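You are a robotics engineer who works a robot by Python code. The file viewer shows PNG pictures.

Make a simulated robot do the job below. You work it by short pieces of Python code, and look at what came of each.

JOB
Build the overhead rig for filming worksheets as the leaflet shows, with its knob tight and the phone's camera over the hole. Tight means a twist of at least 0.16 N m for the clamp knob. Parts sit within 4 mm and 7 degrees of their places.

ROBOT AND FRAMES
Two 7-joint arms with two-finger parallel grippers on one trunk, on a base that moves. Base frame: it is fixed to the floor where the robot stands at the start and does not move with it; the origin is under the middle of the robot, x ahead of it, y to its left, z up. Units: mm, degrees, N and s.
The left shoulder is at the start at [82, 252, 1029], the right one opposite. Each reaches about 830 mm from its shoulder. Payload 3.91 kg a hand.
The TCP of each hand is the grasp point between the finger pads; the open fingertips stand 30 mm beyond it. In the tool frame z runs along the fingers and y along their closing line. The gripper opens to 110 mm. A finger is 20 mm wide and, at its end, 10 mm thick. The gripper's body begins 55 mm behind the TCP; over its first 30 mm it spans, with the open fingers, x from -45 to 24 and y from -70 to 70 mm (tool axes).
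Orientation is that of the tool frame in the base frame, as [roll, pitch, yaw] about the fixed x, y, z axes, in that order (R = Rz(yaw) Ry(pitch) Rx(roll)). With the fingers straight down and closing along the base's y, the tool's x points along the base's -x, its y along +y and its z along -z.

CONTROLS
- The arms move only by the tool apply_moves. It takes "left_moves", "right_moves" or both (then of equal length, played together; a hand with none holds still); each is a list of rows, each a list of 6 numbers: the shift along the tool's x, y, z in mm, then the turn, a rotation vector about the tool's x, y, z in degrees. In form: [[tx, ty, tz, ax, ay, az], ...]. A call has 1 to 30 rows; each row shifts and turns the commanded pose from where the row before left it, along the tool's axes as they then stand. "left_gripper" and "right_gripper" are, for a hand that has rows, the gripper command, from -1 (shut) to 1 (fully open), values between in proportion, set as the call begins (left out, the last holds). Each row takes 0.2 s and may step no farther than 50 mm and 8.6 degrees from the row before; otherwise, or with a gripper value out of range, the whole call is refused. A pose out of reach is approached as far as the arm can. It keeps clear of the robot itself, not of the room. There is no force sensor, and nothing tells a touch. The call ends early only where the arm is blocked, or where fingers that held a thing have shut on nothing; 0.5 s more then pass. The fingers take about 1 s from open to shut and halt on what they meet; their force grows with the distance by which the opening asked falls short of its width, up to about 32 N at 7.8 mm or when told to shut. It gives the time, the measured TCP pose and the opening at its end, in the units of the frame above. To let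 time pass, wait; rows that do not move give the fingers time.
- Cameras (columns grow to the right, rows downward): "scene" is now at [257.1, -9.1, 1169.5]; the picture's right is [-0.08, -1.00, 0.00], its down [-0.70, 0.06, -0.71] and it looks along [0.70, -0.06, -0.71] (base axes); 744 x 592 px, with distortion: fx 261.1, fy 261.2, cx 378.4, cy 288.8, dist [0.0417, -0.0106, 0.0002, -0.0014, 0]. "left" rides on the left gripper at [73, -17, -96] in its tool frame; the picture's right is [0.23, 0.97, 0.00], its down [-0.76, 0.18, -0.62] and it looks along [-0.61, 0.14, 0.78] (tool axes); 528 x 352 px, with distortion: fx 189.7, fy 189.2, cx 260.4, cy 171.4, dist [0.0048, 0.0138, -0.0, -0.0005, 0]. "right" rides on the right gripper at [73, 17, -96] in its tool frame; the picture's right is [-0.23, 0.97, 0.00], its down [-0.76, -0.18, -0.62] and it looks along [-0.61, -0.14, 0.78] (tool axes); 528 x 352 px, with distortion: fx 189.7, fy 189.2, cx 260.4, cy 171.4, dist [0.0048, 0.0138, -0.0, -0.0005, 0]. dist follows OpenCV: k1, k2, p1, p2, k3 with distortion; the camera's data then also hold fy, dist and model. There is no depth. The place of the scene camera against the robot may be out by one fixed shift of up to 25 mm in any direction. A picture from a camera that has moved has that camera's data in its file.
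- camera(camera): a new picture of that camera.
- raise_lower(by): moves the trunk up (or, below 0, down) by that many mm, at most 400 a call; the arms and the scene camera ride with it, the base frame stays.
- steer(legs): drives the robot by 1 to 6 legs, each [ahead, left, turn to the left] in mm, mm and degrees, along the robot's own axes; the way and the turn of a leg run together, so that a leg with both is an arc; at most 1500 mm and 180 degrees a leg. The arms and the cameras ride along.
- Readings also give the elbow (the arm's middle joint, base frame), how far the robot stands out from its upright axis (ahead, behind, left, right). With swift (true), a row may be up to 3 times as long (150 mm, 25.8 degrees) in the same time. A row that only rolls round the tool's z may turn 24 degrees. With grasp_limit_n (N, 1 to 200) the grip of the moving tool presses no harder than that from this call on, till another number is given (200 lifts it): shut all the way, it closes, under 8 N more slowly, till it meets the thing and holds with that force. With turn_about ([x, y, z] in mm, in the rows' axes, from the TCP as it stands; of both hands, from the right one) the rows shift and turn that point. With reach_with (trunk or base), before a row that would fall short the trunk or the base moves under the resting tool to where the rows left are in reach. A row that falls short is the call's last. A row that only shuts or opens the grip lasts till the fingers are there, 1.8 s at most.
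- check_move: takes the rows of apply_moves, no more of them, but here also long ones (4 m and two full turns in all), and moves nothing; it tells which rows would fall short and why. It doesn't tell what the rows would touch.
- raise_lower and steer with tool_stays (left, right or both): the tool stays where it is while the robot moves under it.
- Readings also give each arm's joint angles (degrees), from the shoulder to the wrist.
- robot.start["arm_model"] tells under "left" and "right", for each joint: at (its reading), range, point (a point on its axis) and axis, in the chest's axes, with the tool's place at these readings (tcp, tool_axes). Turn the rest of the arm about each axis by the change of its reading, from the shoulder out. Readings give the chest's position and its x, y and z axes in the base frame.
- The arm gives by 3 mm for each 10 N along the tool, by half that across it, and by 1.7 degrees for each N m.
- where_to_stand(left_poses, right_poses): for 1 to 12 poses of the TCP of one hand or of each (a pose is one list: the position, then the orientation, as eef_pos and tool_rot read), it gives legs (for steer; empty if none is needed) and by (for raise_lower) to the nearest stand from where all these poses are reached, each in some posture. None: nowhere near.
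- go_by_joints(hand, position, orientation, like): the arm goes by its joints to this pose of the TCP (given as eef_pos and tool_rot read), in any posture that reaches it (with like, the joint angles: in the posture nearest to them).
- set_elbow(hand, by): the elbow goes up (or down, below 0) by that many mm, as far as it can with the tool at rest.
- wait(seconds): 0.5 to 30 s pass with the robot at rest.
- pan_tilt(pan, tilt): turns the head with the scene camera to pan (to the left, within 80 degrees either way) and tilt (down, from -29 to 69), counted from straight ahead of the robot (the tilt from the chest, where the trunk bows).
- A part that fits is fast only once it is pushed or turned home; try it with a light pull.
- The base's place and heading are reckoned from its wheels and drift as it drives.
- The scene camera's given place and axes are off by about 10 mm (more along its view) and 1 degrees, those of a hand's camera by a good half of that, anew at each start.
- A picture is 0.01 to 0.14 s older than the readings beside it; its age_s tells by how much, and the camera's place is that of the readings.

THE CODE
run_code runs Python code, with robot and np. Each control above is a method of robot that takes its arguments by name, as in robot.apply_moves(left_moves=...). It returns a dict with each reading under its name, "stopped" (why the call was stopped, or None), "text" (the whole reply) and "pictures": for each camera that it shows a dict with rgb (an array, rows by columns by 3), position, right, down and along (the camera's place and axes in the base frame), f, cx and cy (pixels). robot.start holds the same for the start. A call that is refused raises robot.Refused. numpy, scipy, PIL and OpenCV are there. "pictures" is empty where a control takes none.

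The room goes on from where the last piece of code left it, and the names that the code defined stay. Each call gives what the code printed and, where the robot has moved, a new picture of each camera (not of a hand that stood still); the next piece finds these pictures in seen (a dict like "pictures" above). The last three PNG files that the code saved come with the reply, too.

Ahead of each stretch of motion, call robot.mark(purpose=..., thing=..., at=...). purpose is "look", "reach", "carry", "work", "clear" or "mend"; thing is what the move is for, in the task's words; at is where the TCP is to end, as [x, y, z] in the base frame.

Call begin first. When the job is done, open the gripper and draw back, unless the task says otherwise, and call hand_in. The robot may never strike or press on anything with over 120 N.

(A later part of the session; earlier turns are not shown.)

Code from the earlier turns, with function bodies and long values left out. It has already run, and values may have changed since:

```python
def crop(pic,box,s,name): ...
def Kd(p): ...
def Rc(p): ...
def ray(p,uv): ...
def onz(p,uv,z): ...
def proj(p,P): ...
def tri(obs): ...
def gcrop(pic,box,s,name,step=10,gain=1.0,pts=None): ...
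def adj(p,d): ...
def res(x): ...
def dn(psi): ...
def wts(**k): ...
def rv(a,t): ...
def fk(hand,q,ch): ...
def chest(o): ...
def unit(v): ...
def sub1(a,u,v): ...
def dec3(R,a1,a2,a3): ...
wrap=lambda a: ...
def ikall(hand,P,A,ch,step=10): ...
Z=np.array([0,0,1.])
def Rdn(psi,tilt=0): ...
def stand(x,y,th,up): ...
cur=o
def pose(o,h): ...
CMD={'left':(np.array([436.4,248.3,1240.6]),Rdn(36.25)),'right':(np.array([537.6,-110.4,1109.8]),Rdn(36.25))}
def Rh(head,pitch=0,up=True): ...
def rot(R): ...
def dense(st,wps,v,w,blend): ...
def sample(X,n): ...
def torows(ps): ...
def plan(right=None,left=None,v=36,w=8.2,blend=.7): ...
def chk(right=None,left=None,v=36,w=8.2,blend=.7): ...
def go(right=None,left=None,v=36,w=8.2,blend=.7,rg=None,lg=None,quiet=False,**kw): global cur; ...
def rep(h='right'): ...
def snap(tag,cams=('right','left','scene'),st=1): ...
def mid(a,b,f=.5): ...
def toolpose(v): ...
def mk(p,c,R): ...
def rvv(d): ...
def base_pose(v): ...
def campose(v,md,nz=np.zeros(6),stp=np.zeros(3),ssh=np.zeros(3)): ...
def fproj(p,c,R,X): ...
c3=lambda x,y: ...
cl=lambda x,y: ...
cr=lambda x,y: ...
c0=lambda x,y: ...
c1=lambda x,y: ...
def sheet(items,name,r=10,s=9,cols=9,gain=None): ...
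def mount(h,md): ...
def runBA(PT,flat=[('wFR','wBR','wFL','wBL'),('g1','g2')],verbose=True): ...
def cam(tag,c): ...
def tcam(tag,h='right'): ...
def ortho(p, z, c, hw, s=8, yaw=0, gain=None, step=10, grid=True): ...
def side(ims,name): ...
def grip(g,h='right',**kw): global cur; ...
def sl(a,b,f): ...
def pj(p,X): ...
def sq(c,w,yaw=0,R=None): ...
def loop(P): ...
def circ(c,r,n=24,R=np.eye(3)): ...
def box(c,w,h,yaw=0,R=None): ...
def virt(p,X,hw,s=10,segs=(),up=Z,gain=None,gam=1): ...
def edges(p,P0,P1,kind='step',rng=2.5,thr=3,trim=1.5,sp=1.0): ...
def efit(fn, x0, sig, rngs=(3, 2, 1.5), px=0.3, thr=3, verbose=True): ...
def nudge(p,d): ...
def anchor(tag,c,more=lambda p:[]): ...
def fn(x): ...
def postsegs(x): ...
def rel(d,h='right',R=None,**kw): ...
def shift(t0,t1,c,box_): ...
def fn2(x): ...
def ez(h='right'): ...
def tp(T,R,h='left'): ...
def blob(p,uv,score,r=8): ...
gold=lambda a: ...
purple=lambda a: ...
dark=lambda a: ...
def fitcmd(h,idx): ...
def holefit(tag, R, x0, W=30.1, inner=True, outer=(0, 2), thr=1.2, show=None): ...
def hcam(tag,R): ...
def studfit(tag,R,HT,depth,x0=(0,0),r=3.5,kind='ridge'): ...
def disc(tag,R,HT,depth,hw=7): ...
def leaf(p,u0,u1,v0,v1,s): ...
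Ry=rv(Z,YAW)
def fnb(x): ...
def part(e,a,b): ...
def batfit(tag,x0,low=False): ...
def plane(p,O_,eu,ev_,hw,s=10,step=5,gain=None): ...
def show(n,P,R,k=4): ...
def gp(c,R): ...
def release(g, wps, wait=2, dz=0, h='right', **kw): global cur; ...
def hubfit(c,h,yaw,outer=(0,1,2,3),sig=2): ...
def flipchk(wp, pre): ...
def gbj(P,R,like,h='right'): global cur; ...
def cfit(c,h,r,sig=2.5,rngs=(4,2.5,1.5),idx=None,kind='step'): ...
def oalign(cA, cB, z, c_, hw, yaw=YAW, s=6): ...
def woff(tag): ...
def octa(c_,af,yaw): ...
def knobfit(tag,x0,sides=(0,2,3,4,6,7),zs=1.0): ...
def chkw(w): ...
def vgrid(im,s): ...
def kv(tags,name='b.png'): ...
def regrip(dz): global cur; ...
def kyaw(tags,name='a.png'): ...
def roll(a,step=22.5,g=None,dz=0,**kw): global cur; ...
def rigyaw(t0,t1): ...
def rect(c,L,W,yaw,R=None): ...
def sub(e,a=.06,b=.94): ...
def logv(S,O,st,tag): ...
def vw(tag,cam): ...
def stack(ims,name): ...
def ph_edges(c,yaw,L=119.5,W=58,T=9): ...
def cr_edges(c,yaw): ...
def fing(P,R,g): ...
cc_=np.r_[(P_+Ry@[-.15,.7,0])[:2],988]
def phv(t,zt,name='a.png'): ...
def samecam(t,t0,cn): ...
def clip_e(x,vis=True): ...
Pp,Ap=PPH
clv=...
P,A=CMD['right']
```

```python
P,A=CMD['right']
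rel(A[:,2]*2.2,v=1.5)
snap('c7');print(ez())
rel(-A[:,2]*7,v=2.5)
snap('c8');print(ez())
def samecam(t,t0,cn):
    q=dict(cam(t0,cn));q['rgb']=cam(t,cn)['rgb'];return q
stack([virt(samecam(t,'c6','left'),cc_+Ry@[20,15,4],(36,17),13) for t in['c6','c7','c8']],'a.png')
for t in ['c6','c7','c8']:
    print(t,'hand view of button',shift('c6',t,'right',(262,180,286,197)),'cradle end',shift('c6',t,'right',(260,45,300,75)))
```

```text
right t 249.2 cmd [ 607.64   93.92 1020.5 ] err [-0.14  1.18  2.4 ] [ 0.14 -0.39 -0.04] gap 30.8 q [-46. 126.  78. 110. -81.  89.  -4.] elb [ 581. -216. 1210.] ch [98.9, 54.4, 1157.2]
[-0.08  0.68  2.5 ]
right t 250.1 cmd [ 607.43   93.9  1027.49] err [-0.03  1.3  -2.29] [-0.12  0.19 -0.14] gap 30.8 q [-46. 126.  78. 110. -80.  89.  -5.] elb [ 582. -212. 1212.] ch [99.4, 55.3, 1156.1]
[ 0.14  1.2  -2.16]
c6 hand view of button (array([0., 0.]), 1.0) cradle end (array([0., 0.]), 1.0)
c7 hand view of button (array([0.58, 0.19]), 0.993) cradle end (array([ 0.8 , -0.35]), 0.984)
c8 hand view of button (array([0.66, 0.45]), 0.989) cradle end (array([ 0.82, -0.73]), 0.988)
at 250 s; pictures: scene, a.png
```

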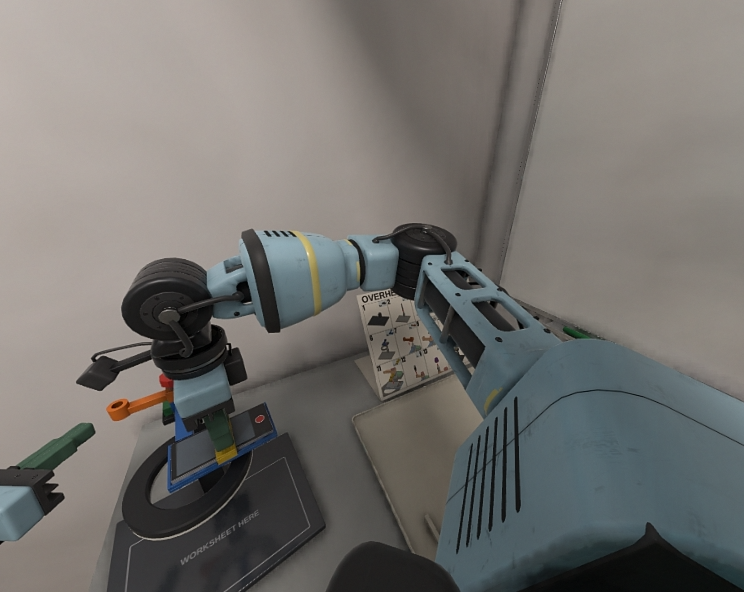

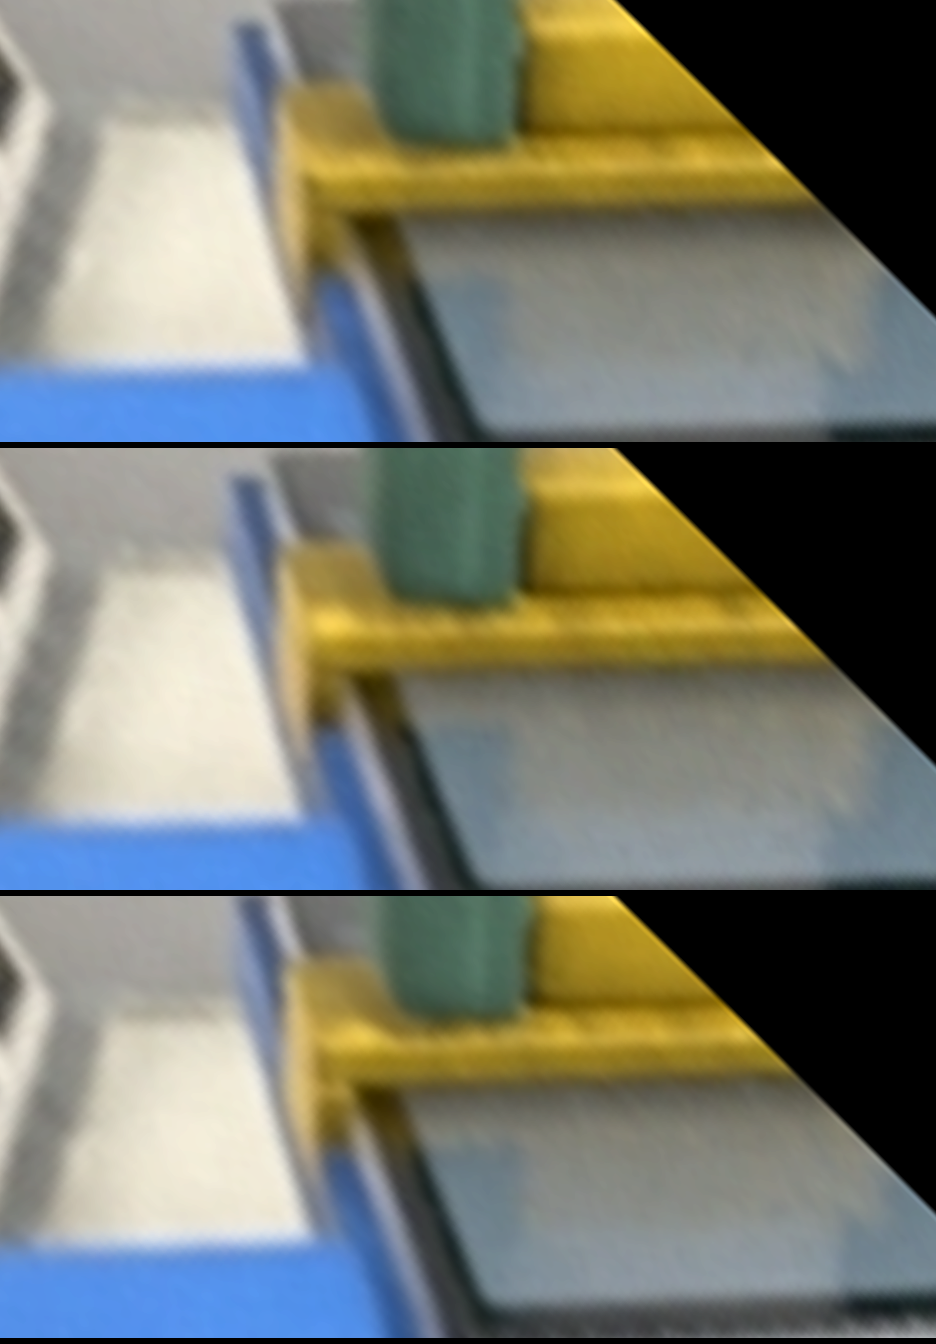

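```python
def sil(c,ctr,r0,z0,z1,r1=None):
    r1=r0 if r1 is None else r1
    d=np.array(ctr[:2])-c['position'][:2];D=np.linalg.norm(d);a=d/D;n=np.array([-a[1],a[0]]);out=[]
    for s in(1,-1):
        f=lambda r,z:np.r_[np.array(ctr[:2])+s*n*r*np.sqrt(1-(r/D)**2)-a*r*r/D,z]
        out.append((f(r0,z0),f(r1,z1)))
    return out
def arc(c,ctr,r,z,a0=-70,a1=70,n=6):
    d=c['position'][:2]-np.array(ctr[:2]);h0=np.arctan2(d[1],d[0]);t=h0+np.radians(np.linspace(a0,a1,n+1))
    Q=np.c_[ctr[0]+r*np.cos(t),ctr[1]+r*np.sin(t),np.full(n+1,z)];return list(zip(Q,Q[1:]))
ims=[]
for t in['c0','c1','c2']:
    c=cam(t,'right');d=unit(np.r_[np.array([419,-464])-c['position'][:2],0]);ims.append(plane(c,np.array([419,-464,790.]),np.cross(d,Z),Z,(25,60),8))
for t in['s0']:
    c=cam(t,'right');d=unit(np.r_[np.array([419,-464])-c['position'][:2],0]);ims.append(plane(c,np.array([419,-464,790.]),np.cross(d,Z),Z,(25,60),8))
side(ims,'a.png')
ims=[]
for t in['p2','p3','c0','c1']:
    c=cam(t,'right');d=unit(np.r_[np.array([405,-372])-c['position'][:2],0]);print(t,c['position'],np.degrees(np.arctan2(d[1],d[0])));ims.append(vgrid(virt(c,np.array([405,-372,772.]),(28,35),8),8))
side(ims,'b.png')
for psi in[213,240,276]:
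  for tl in[0,-12]:
    print(psi,tl,end=' ');chkw([([610,95,1090],Rdn(270)),([680,180,1130],Rdn(psi,tl)),([714,222.5,1130],Rdn(psi,tl)),([714,222.5,1065],Rdn(psi,tl))])
```

```text
p2 [ 526.76 -560.03  920.37] 122.92571299863802
p3 [ 525.77 -561.37  887.15] 122.52779215921015
c0 [ 505.5  -394.98  924.98] 167.12291609942554
c1 [ 505.44 -394.09  898.13] 167.59728037303285
213 0 4 right hand would fall short: row 3, 4 (row 3: joint 2 at its end (1 is at the shoulder); short by 52.0 mm and 0.0 degrees; another posture of the arm reaches the last pose; with reach_with the robot looks for a place from which the rows are in reach)
213 -12 4 right hand would fall short: row 3, 4 (row 3: joint 2 at its end (1 is at the shoulder); short by 17.0 mm and 0.0 degrees; another posture of the arm reaches the last pose; with reach_with the robot looks for a place from which the rows are in reach)
240 0 4 right hand would fall short: row 3, 4 (row 3: joint 2 at its end (1 is at the shoulder); short by 52.0 mm and 0.0 degrees; another posture of the arm reaches the last pose; with reach_with the robot looks for a place from which the rows are in reach)
240 -12 4 right hand would fall short: row 3 (row 3: joint 2 at its end (1 is at the shoulder); short by 10.0 mm and 0.0 degrees; another posture of the arm reaches the last pose; with reach_with the robot looks for a place from which the rows are in reach)
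276 0 4 right hand would fall short: row 3, 4 (row 3: joint 2 at its end (1 is at the shoulder); short by 51.0 mm and 0.0 degrees; another posture of the arm reaches the last pose; with reach_with the robot looks for a place from which the rows are in reach)
276 -12 4 right hand would fall short: row 3, 4 (row 3: joint 2 at its end (1 is at the shoulder); short by 14.0 mm and 0.0 degrees; another posture of the arm reaches the last pose; with reach_with the robot looks for a place from which the rows are in reach)
at 250 s; pictures: scene, a.png, b.png
```

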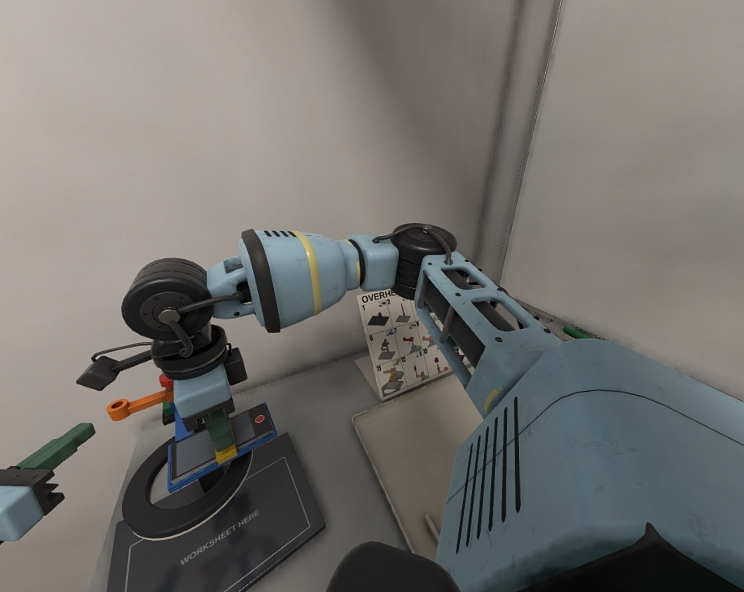

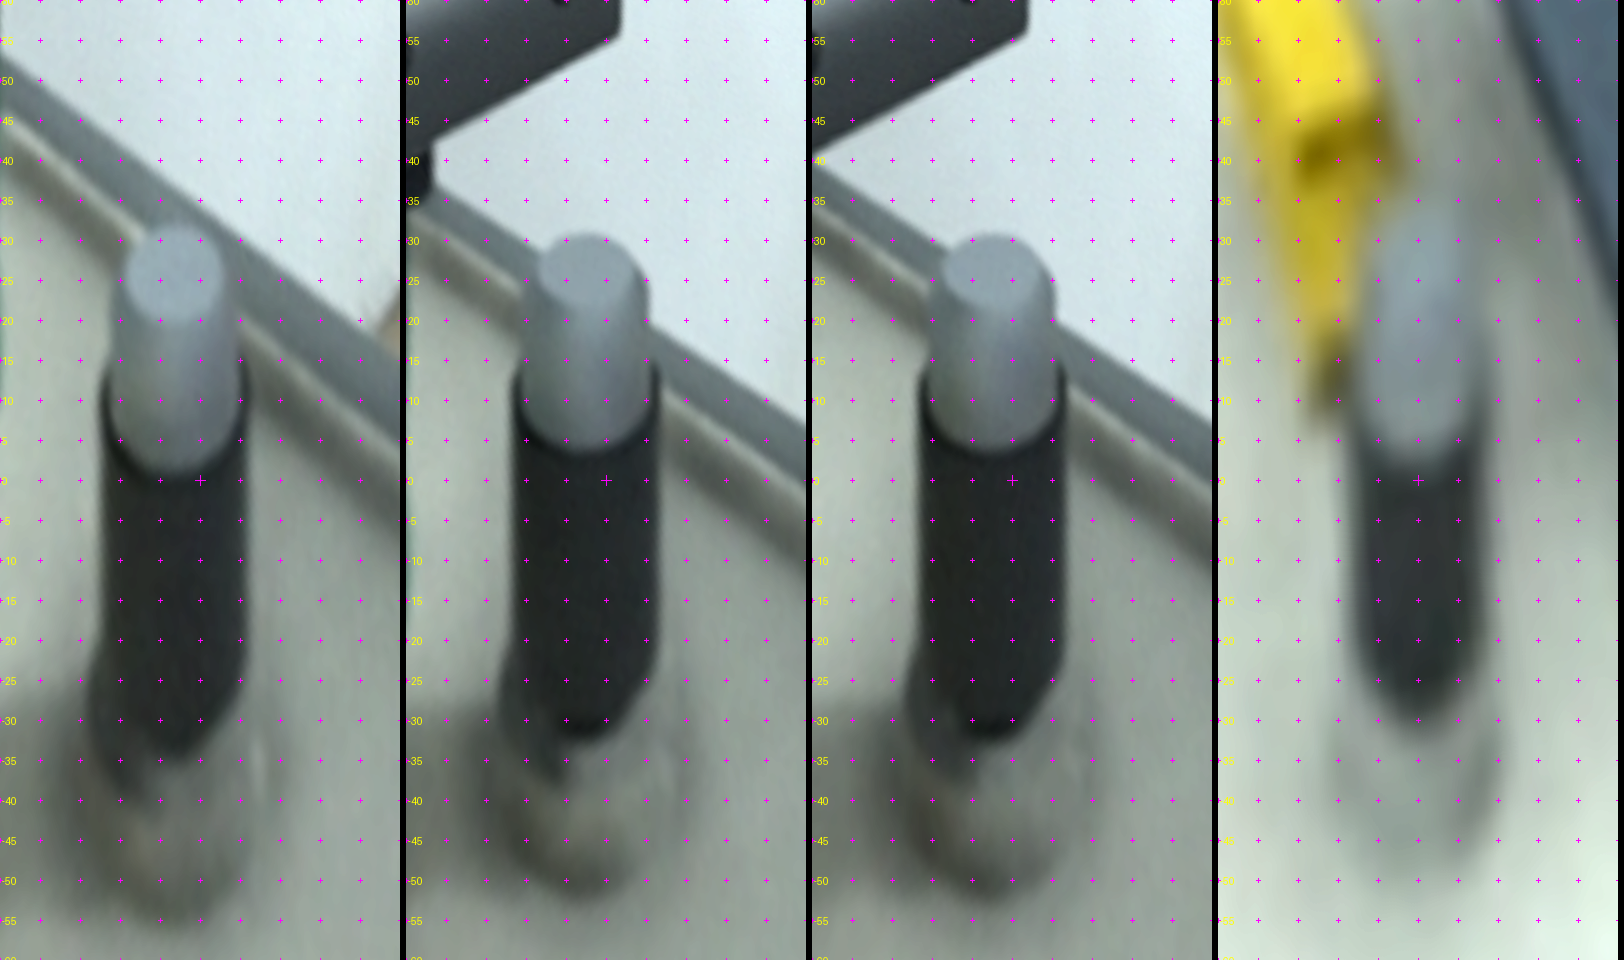

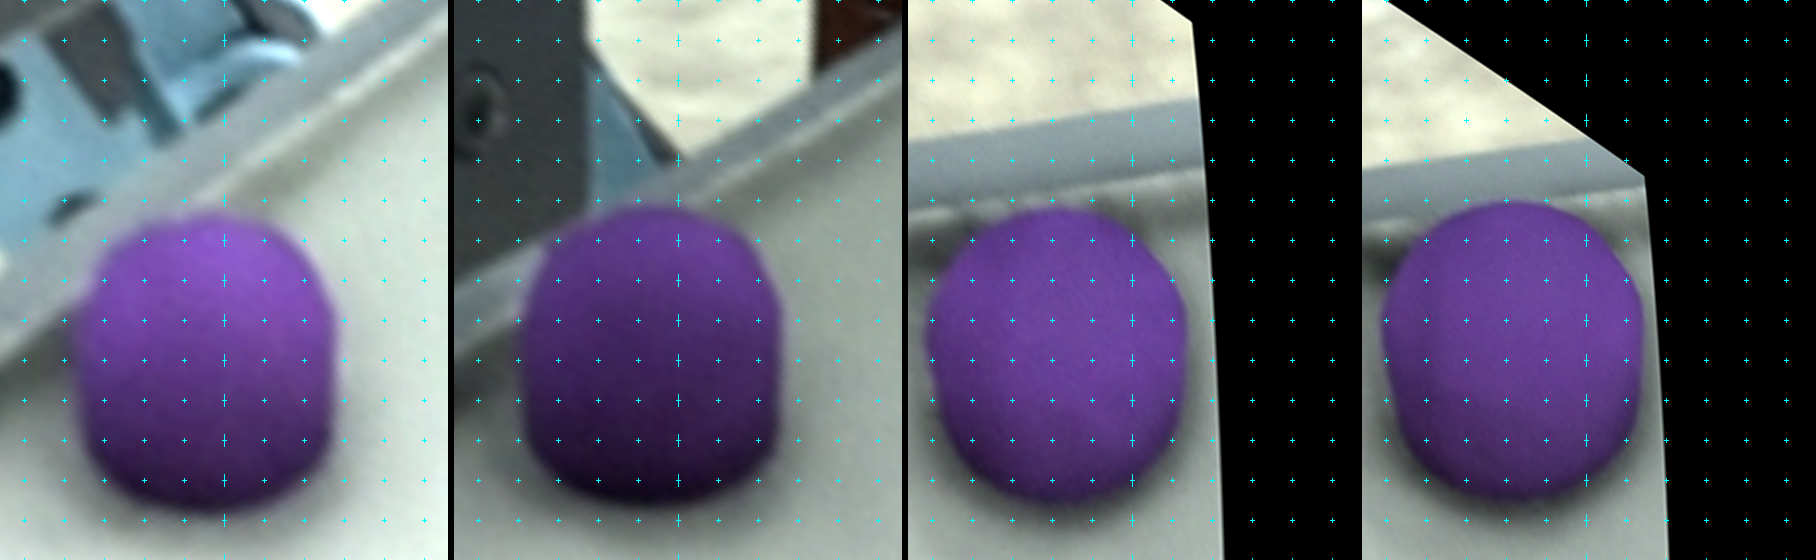

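```python
MS=np.array([714,222.5,1020.]);MI=np.array([421.5,-465.5,790.]);FO=np.array([409.5,-382.5,768.])
P,A=CMD['right']
for pt in[230,260]:
    Rt_=Rdn(pt,-22);Rm=Rdn(225,-22)
    w5=[(P+[0,0,25],A),([598,20,1065],Rdn(270,-4)),([530,-290,1000],Rdn((pt+270)/2,-15)),(gp(MI+[3,5,95],Rt_),Rt_),(gp(MI+[0,0,50],Rt_),Rt_)]
    chk(right=w5)
    chkw(w5+[(gp(MI,Rt_),Rt_),(gp(FO,Rt_),Rt_),(gp(MI+[0,0,80],Rt_),Rt_),([540,-280,1020],Rdn((pt+225)/2,-22)),([650,60,1120],Rm),(gp(MS+[-15,0,90],Rm),Rm),(gp(MS+[0,0,85],Rm),Rm),(gp(MS+[0,0,22],Rm),Rm)])
    s=[x for x in ikall('right',gp(MI,Rt_),Rt_,chest(cur)) if x[1][5]>0 and x[1][0]<30 and x[1][2]>0]
    print([(round(x[0]),np.round(x[1]).tolist()) for x in s[:4]])
```

```text
21 every row is in reach
13 every row is in reach
[(30, [-36.0, 12.0, 77.0, 106.0, -97.0, 85.0, -74.0]), (23, [-43.0, 14.0, 72.0, 106.0, -92.0, 77.0, -73.0]), (21, [-28.0, 11.0, 82.0, 106.0, -103.0, 94.0, -75.0]), (15, [-51.0, 17.0, 68.0, 106.0, -86.0, 69.0, -73.0])]
21 every row is in reach
13 every row is in reach
[(24, [-42.0, 21.0, 72.0, 99.0, -90.0, 88.0, -100.0]), (19, [-35.0, 19.0, 76.0, 99.0, -96.0, 96.0, -101.0]), (16, [-50.0, 24.0, 68.0, 99.0, -84.0, 80.0, -101.0]), (11, [-27.0, 18.0, 80.0, 99.0, -103.0, 104.0, -102.0])]
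at 250 s; pictures: scene
```

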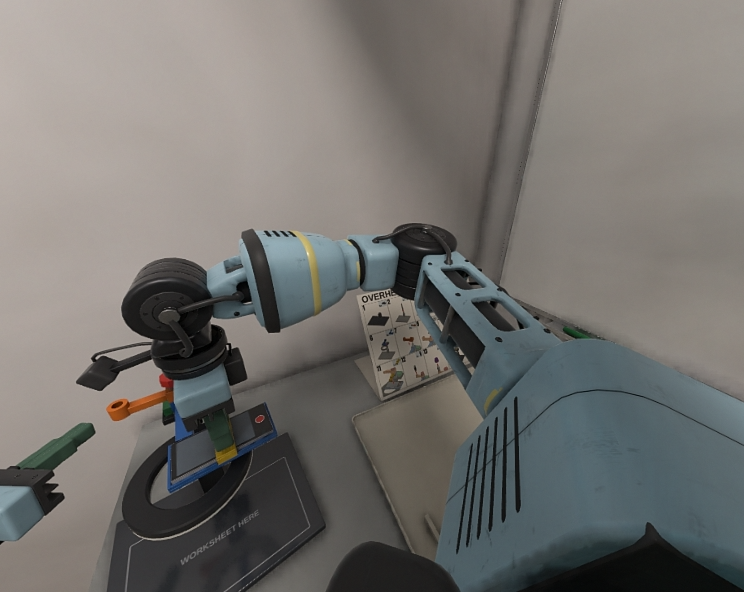

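```python
Rm=Rdn(230,-22)
P,A=CMD['right']
robot.mark(purpose='clear',thing='yellow clip',at=[float(v) for v in P+[0,0,25]])
rel(A[:,2]*3,v=3)
ok=release(42,[(P+[0,0,25],A)],wait=3)
snap('c9')
if ok:
    robot.mark(purpose='reach',thing='microphone',at=[float(v) for v in gp(MI,Rm)])
    go(right=[([598,20,1068],Rdn(270,-4)),([530,-290,1000],Rdn(248,-15)),(gp(MI+[3,5,95],Rm),Rm),(gp(MI+[0,0,48],Rm),Rm)])
    snap('m0');print(ez())
    c=cam('m0','right');print(c['position'])
    side([ortho(c,815.5,MI[:2],25,14,step=5),ortho(c,802,MI[:2],25,14,step=5)],'a.png')
    virt(cam('m0','scene'),cc_+Ry@[30,15,10],(125,85),4.5).save('b.png')
```

```text
right t 250.8 cmd [ 607.52   93.91 1024.49] err [0.08 0.49 1.01] [-0.19 -0.12 -0.14] gap 30.8 q [-46. 126.  78. 110. -80.  89.  -5.] elb [ 582. -212. 1212.] ch [98.9, 55.1, 1156.2]
right t 252.3 cmd [ 607.43   93.9  1052.49] err [-1.43 -0.2   0.61] [-0.19 -0.12 -0.14] gap 42.0 q [-42. 127.  79. 109. -78.  92.  -5.] elb [ 576. -213. 1226.] ch [98.9, 55.2, 1156.2]
right t 256.9 cmd [ 416.68 -471.24  856.54] err [-0.08  1.54 -0.24] [0.27 0.01 0.08] gap 42.0 q [-36.  13.  84. 110. -95.  92. -70.] elb [  98. -385.  994.] ch [99.2, 55.3, 1157.5]
[ 0.13  1.67 -0.4 ]
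[ 455.02 -451.92  980.32]
at 257 s; pictures: scene, right, a.png, b.png
```

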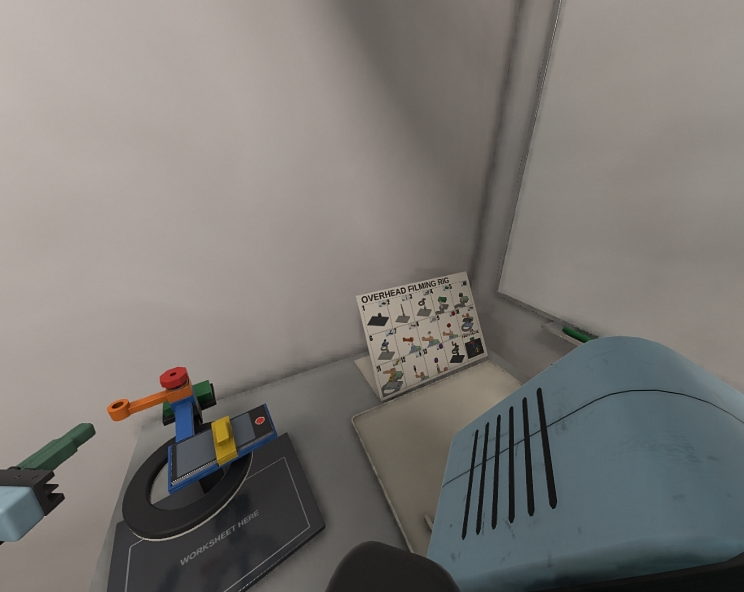

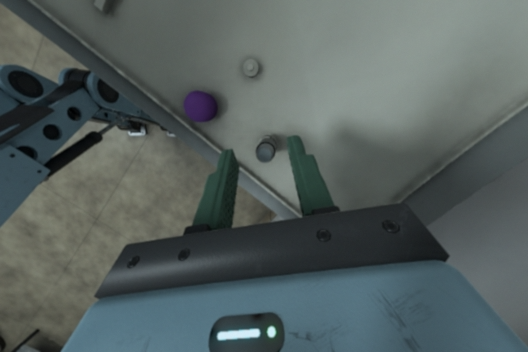

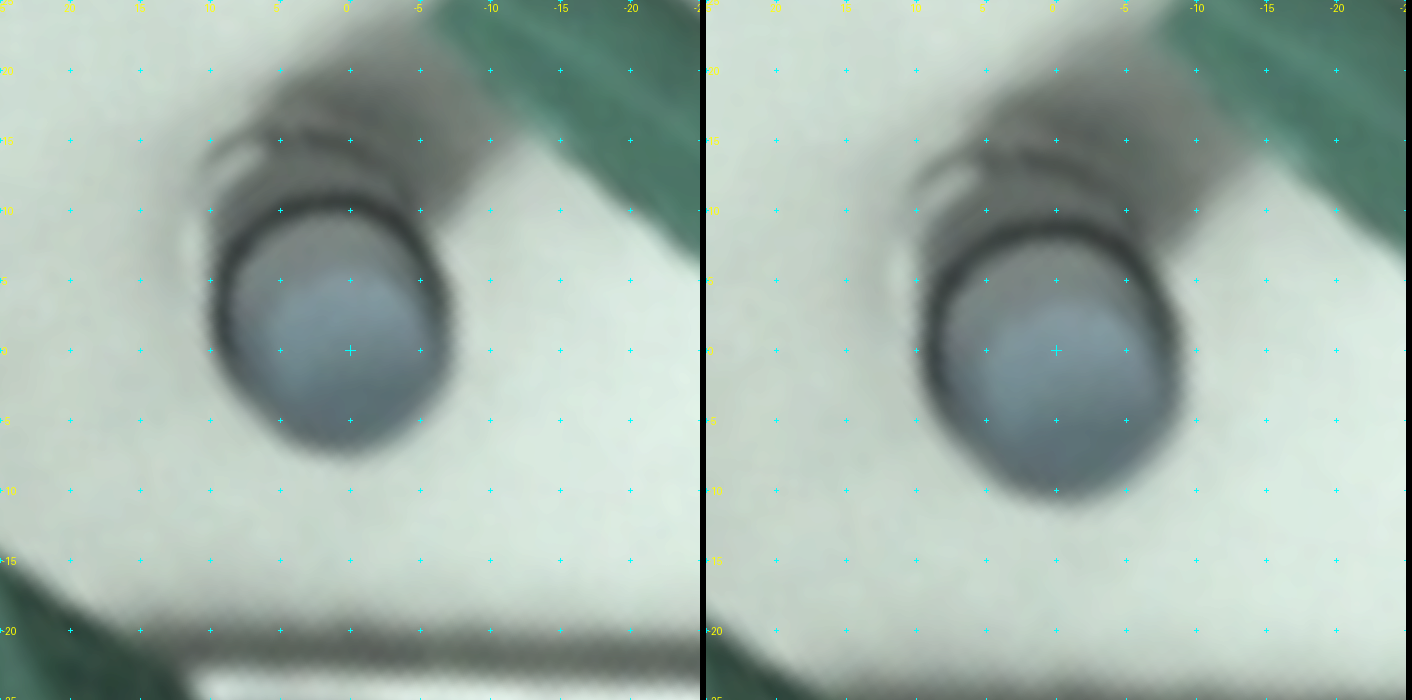

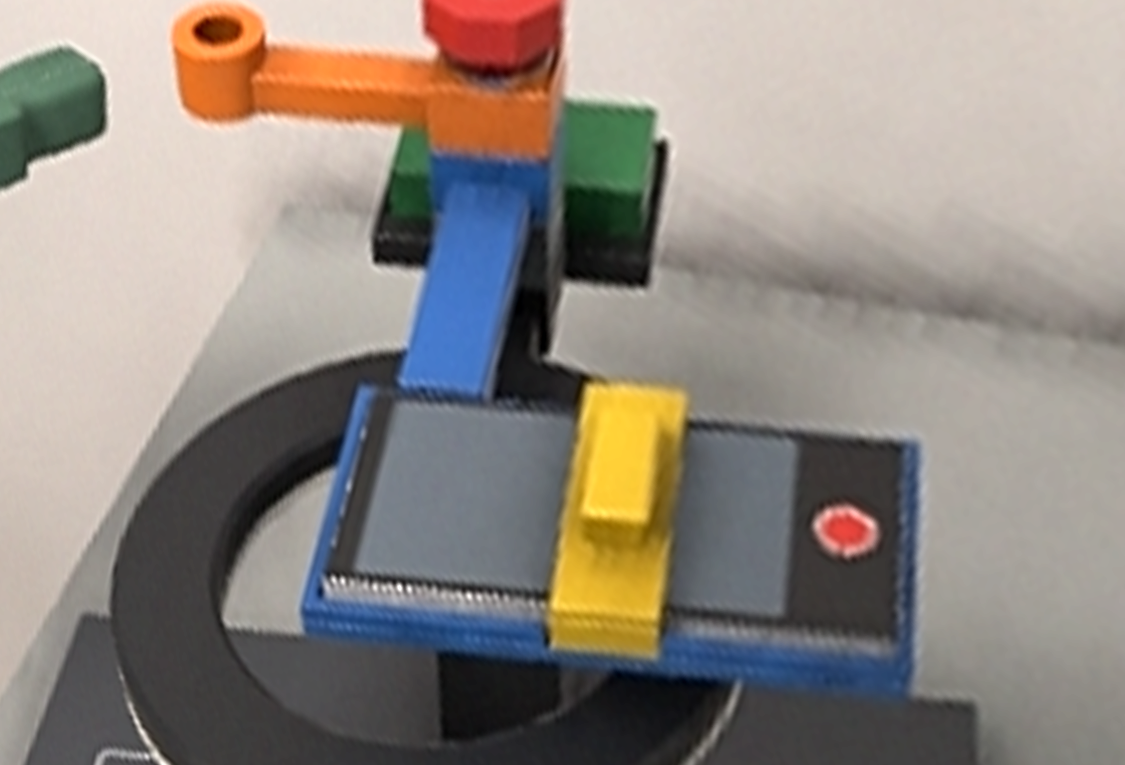

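```python
MI=np.array([421.3,-465.2,790.])
go(right=[(gp(MI,Rm)-.6*ez(),Rm)],v=16)
snap('m1');print(ez())
RH=Rdn(180,-22);g0=RH[:,2]*20
h=hcam('m1',RH)
side([ortho(h,g0[2]+25.5,g0[:2],25,14,step=5),ortho(h,g0[2]+12,g0[:2],25,14,step=5)],'a.png')
```

```text
right t 257.9 cmd [ 416.4  -471.94  808.78] err [-0.8   1.04 -0.58] [0.27 0.01 0.08] gap 42.0 q [-34.  12.  78. 106. -99.  88. -74.] elb [ 100. -377.  979.] ch [99.1, 55.3, 1157.4]
[-0.73  1.11 -0.63]
at 258 s; pictures: scene, right, a.png
```

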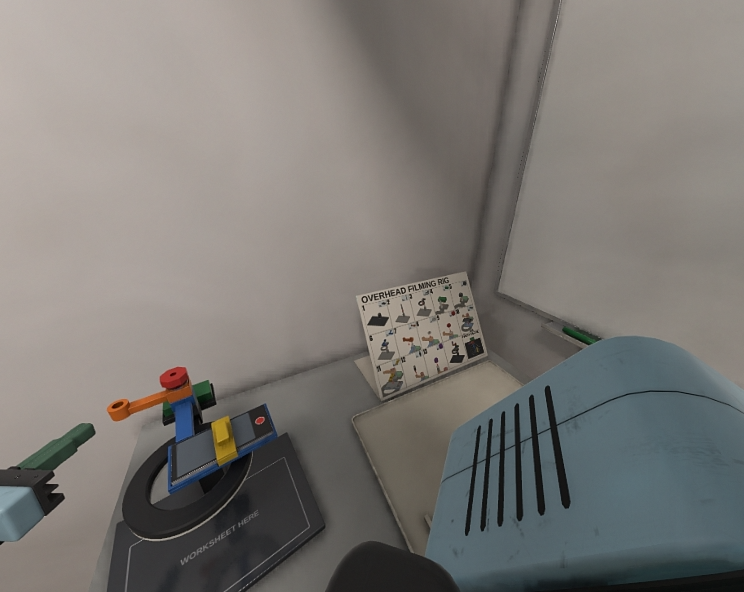

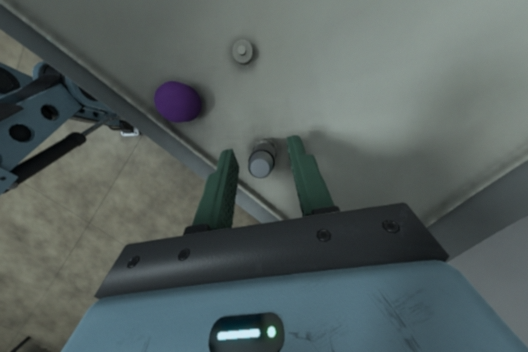

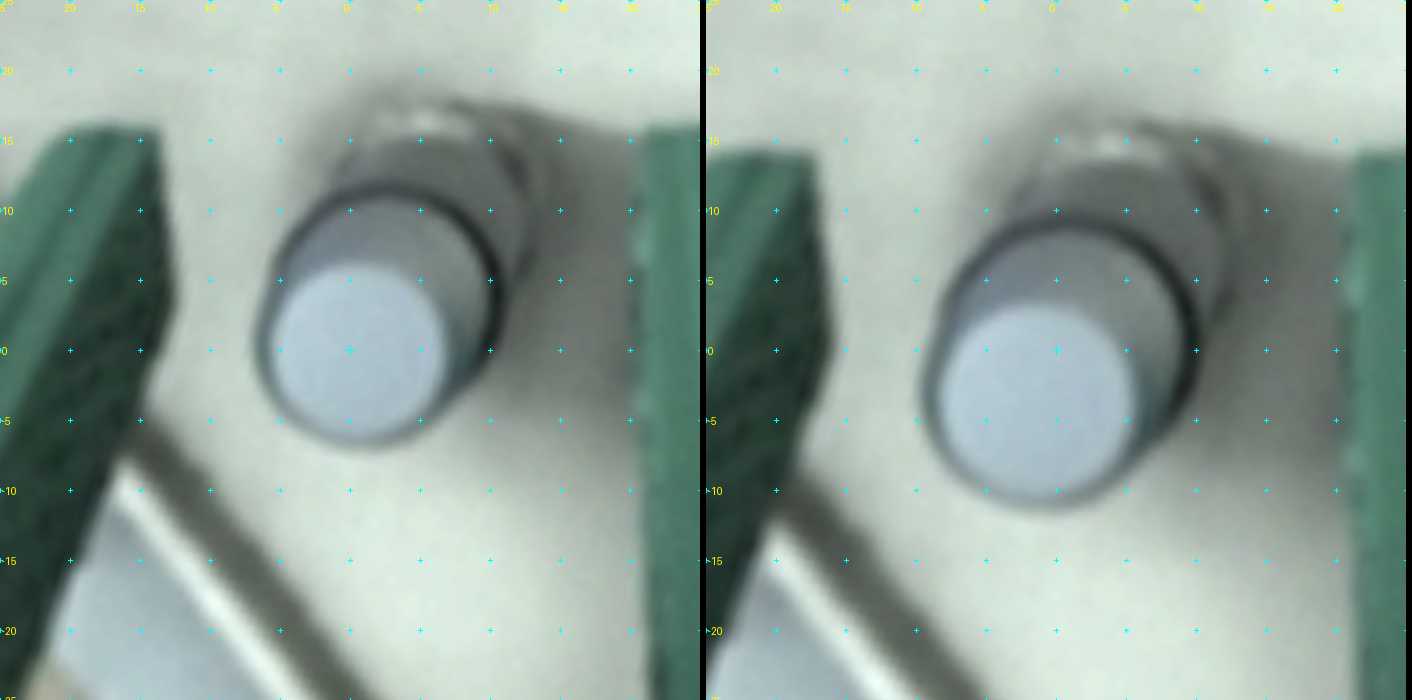

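```python
grip(0)
snap('m2');print(ez())
cl,csn=cam('m2','left'),cam('m2','scene')
def sock_e(x,cams=(cl,csn)):
    E=[]
    for c in cams:
        E+=[(c,*e,'step') for e in loop(circ(x[:3],x[3],14))]
        E+=[(c,*e,'step') for e in arc(c,x[:2],x[4],x[2],100,260,8)]
    return E
MSx=efit(sock_e,[714,222.5,1020,5.7,11],[2,2,2,.5,.5],rngs=(4,3,2,1.5))
sg=[loop(circ(MSx[:3],MSx[3]))+loop(circ(MSx[:3],MSx[4])),loop(circ(MSx[:3]-[0,0,20],MSx[4]))]
side([virt(cl,MSx[:3],28,12,sg),virt(csn,MSx[:3],28,12,sg)],'a.png')
```

```text
right t 258.7 cmd [ 416.4  -471.94  808.78] err [-1.2   0.54 -0.38] [0.2  0.08 0.08] gap 17.5 q [-34.  12.  78. 106. -99.  88. -74.] elb [ 100. -377.  979.] ch [99.1, 55.3, 1157.4]
[-0.99  0.79 -0.48]
fit [ 713.75  222.21 1021.26    5.98   10.29] sd [0.23 0.27 0.13 0.1  0.57] rms 0.7
at 259 s; pictures: scene, right, a.png
```

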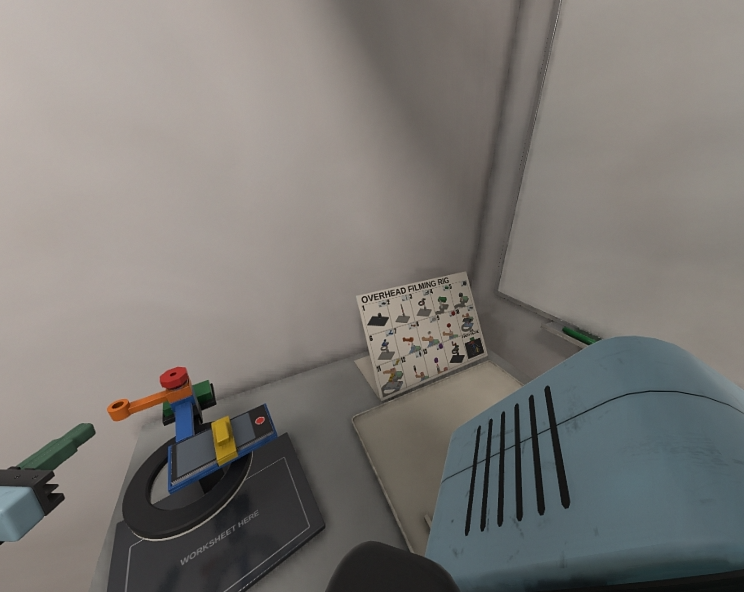

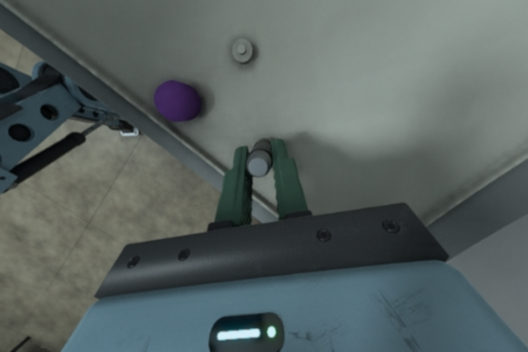

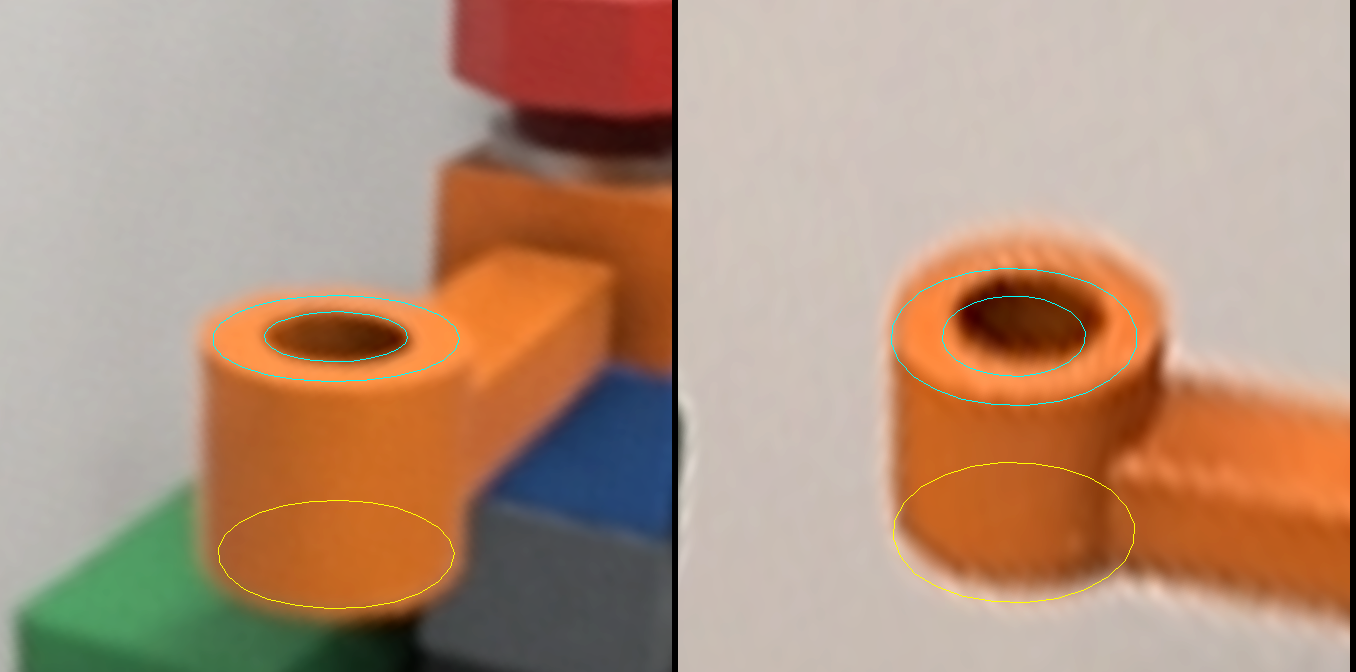

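```python
MS=np.array([714.3,221.5,1021.])
robot.mark(purpose='carry',thing='microphone',at=[float(v) for v in gp(MS+[0,0,22],Rm)])
P,A=CMD['right']
go(right=[(P+[0,0,26],A)],v=9)
snap('m3');print(ez(),shift('m2','m3','right',(248,150,272,178)))
if cur['right_finger_gap']>16:
    go(right=[(P+[6,10,95],Rm),([540,-280,1020],Rm),([640,60,1122],Rm),(gp(MS+[-8,-8,80],Rm),Rm),(gp(MS+[0,0,46],Rm),Rm)])
    snap('m4');print(ez())
    def mv(t,X,hw=(22,32),s=13,name='a.png'):
        ims=[]
        for cn in['left','scene']:
            c=cam(t,cn);d=unit(np.r_[X[:2]-c['position'][:2],0]);ims.append(plane(c,X,np.cross(d,Z),Z,hw,s))
        ims.append(ortho(cam(t,'right'),X[2],X[:2],(hw[1],hw[0]),s,50,step=5))
        side(ims,name)
    mv('m4',MS+[0,0,0],(22,45),11)
```

```text
right t 259.7 cmd [ 416.4  -471.94  834.78] err [-1.4   0.44 -1.18] [0.27 0.01 0.08] gap 17.5 q [-35.  12.  81. 108. -97.  90. -72.] elb [ 100. -380.  986.] ch [98.5, 55.2, 1155.7]
[-1.29  0.31 -1.37] (array([-0.08, -0.  ]), 0.993)
right t 265.5 cmd [ 709.48  215.76 1085.54] err [-1.28  0.24 -1.04] [0.27 0.01 0.08] gap 17.5 q [-49. 140.  86.  85. -91.  78.  32.] elb [ 589. -139. 1216.] ch [98.1, 54.1, 1156.2]
[-1.02 -0.12 -1.25]
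at 266 s; pictures: scene, right, a.png
```

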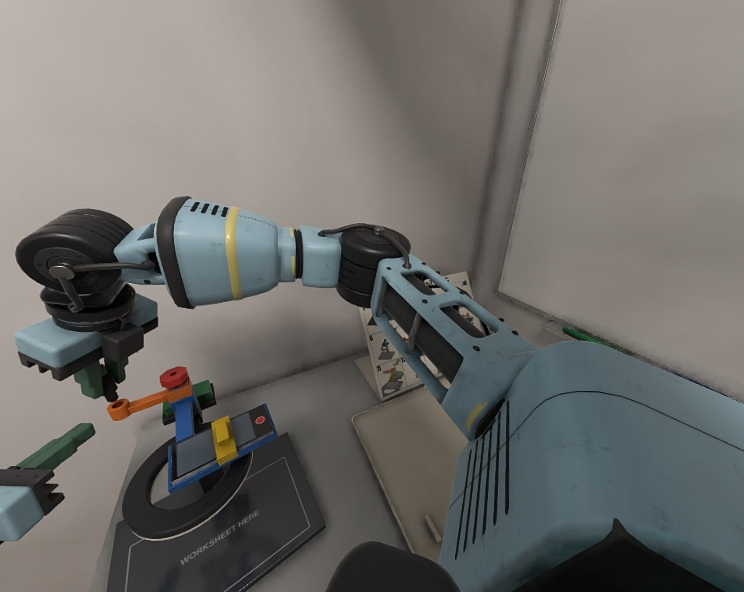

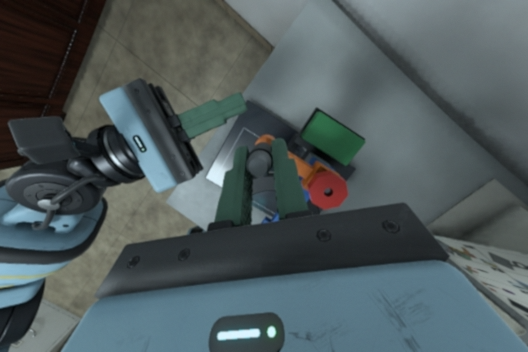

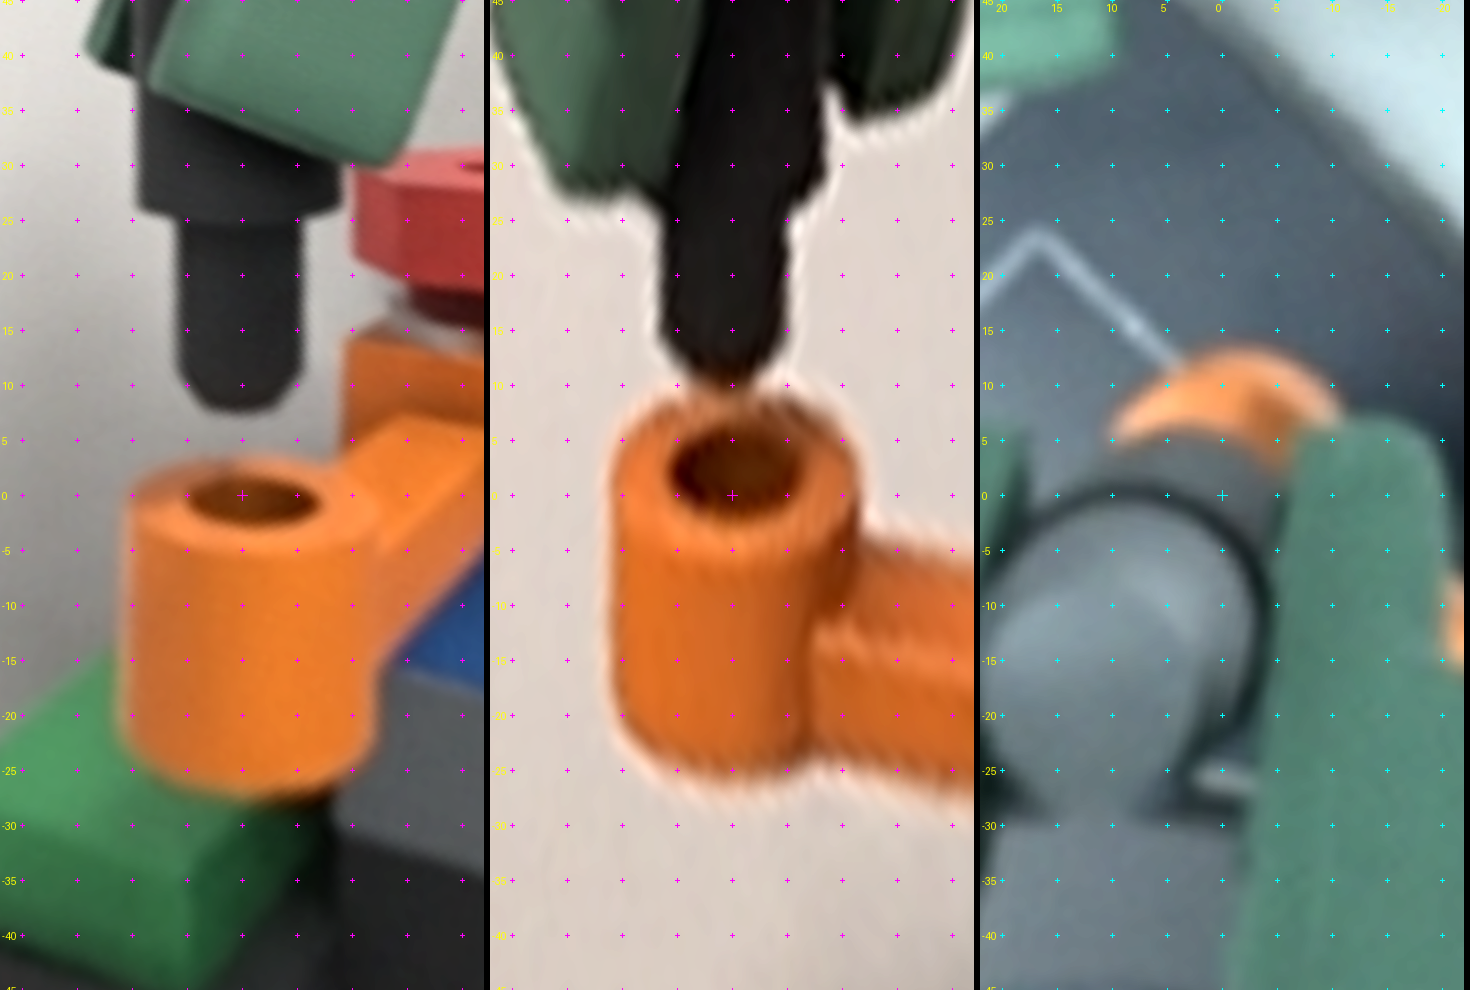

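```python
def rights(t,X):
    return [np.cross(unit(np.r_[X[:2]-cam(t,cn)['position'][:2],0]),Z) for cn in['left','scene']]
def lat(t,X,a,b):
    r=rights(t,X);return np.r_[np.linalg.solve(np.array([r[0][:2],r[1][:2]]),[a,b]),0]
r_=rights('m4',MS);Rk=rv(np.cross(Z,r_[0]),1.6)
P,A=CMD['right'];tip=P+A[:,2]*20-[0,0,36]
d=lat('m4',MS,1.25,1.1);print(d)
P2=tip+Rk@(P-tip)+d+[0,0,-7.5]
go(right=[(P2,Rk@A)],v=4)
snap('m5');print(ez())
mv('m5',MS+[0,0,0],(22,32),12)
```

```text
[-0.55 -1.45  0.  ]
right t 266.5 cmd [ 707.66  213.48 1077.82] err [-0.56 -0.38 -0.92] [0.04 0.1  0.05] gap 17.5 q [-49. 138.  86.  88. -92.  76.  34.] elb [ 589. -141. 1216.] ch [98.1, 54.0, 1156.1]
[-0.7  -0.95 -0.85]
at 267 s; pictures: scene, right, a.png
```

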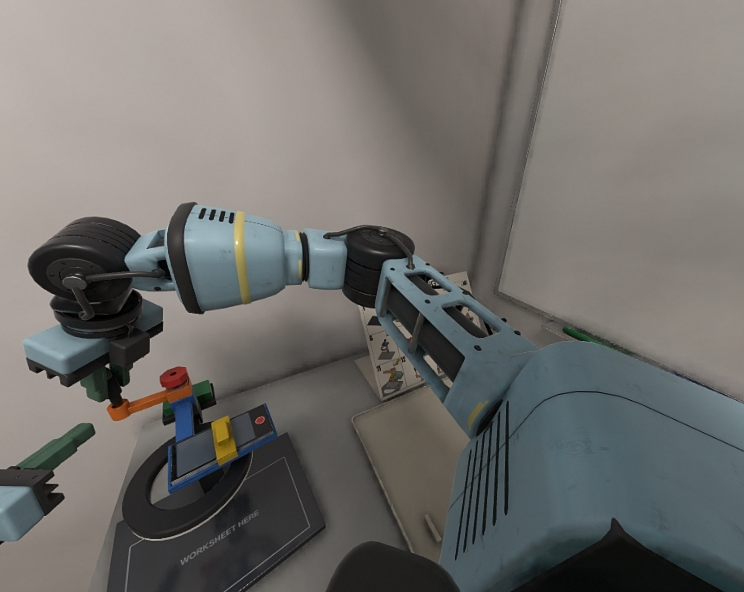

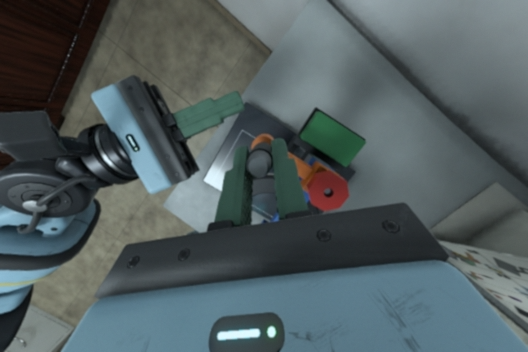

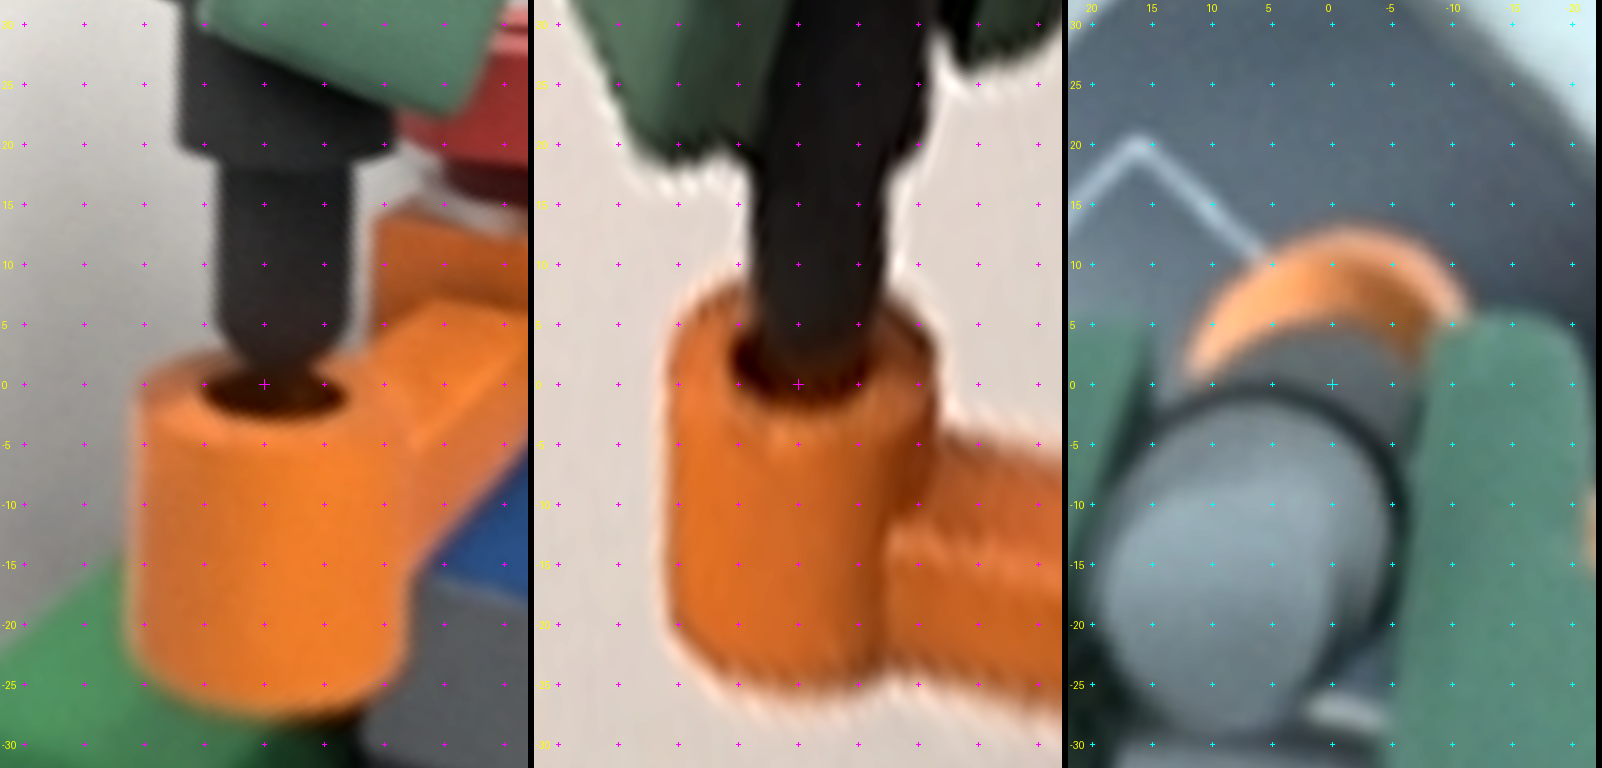

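```python
P,A=CMD['right'];ax=unit(-Z+lat('m5',MS,-.028,-.018))
d=lat('m5',MS,-.45,-.8)
go(right=[(P+d+ax*2,A),(P+d+ax*14,A)],v=3,blend=.3)
snap('m6');print(ez())
mv('m6',MS+[0,0,0],(22,32),12)
```

```text
right t 268.2 cmd [ 707.86  214.72 1063.83] err [ 0.24 -0.82 -1.03] [0.04 0.1  0.05] gap 17.5 q [-50. 138.  85.  88. -93.  75.  34.] elb [ 592. -145. 1211.] ch [98.1, 54.0, 1156.1]
[ 0.08 -1.02 -1.12]
at 268 s; pictures: scene, right, a.png
```

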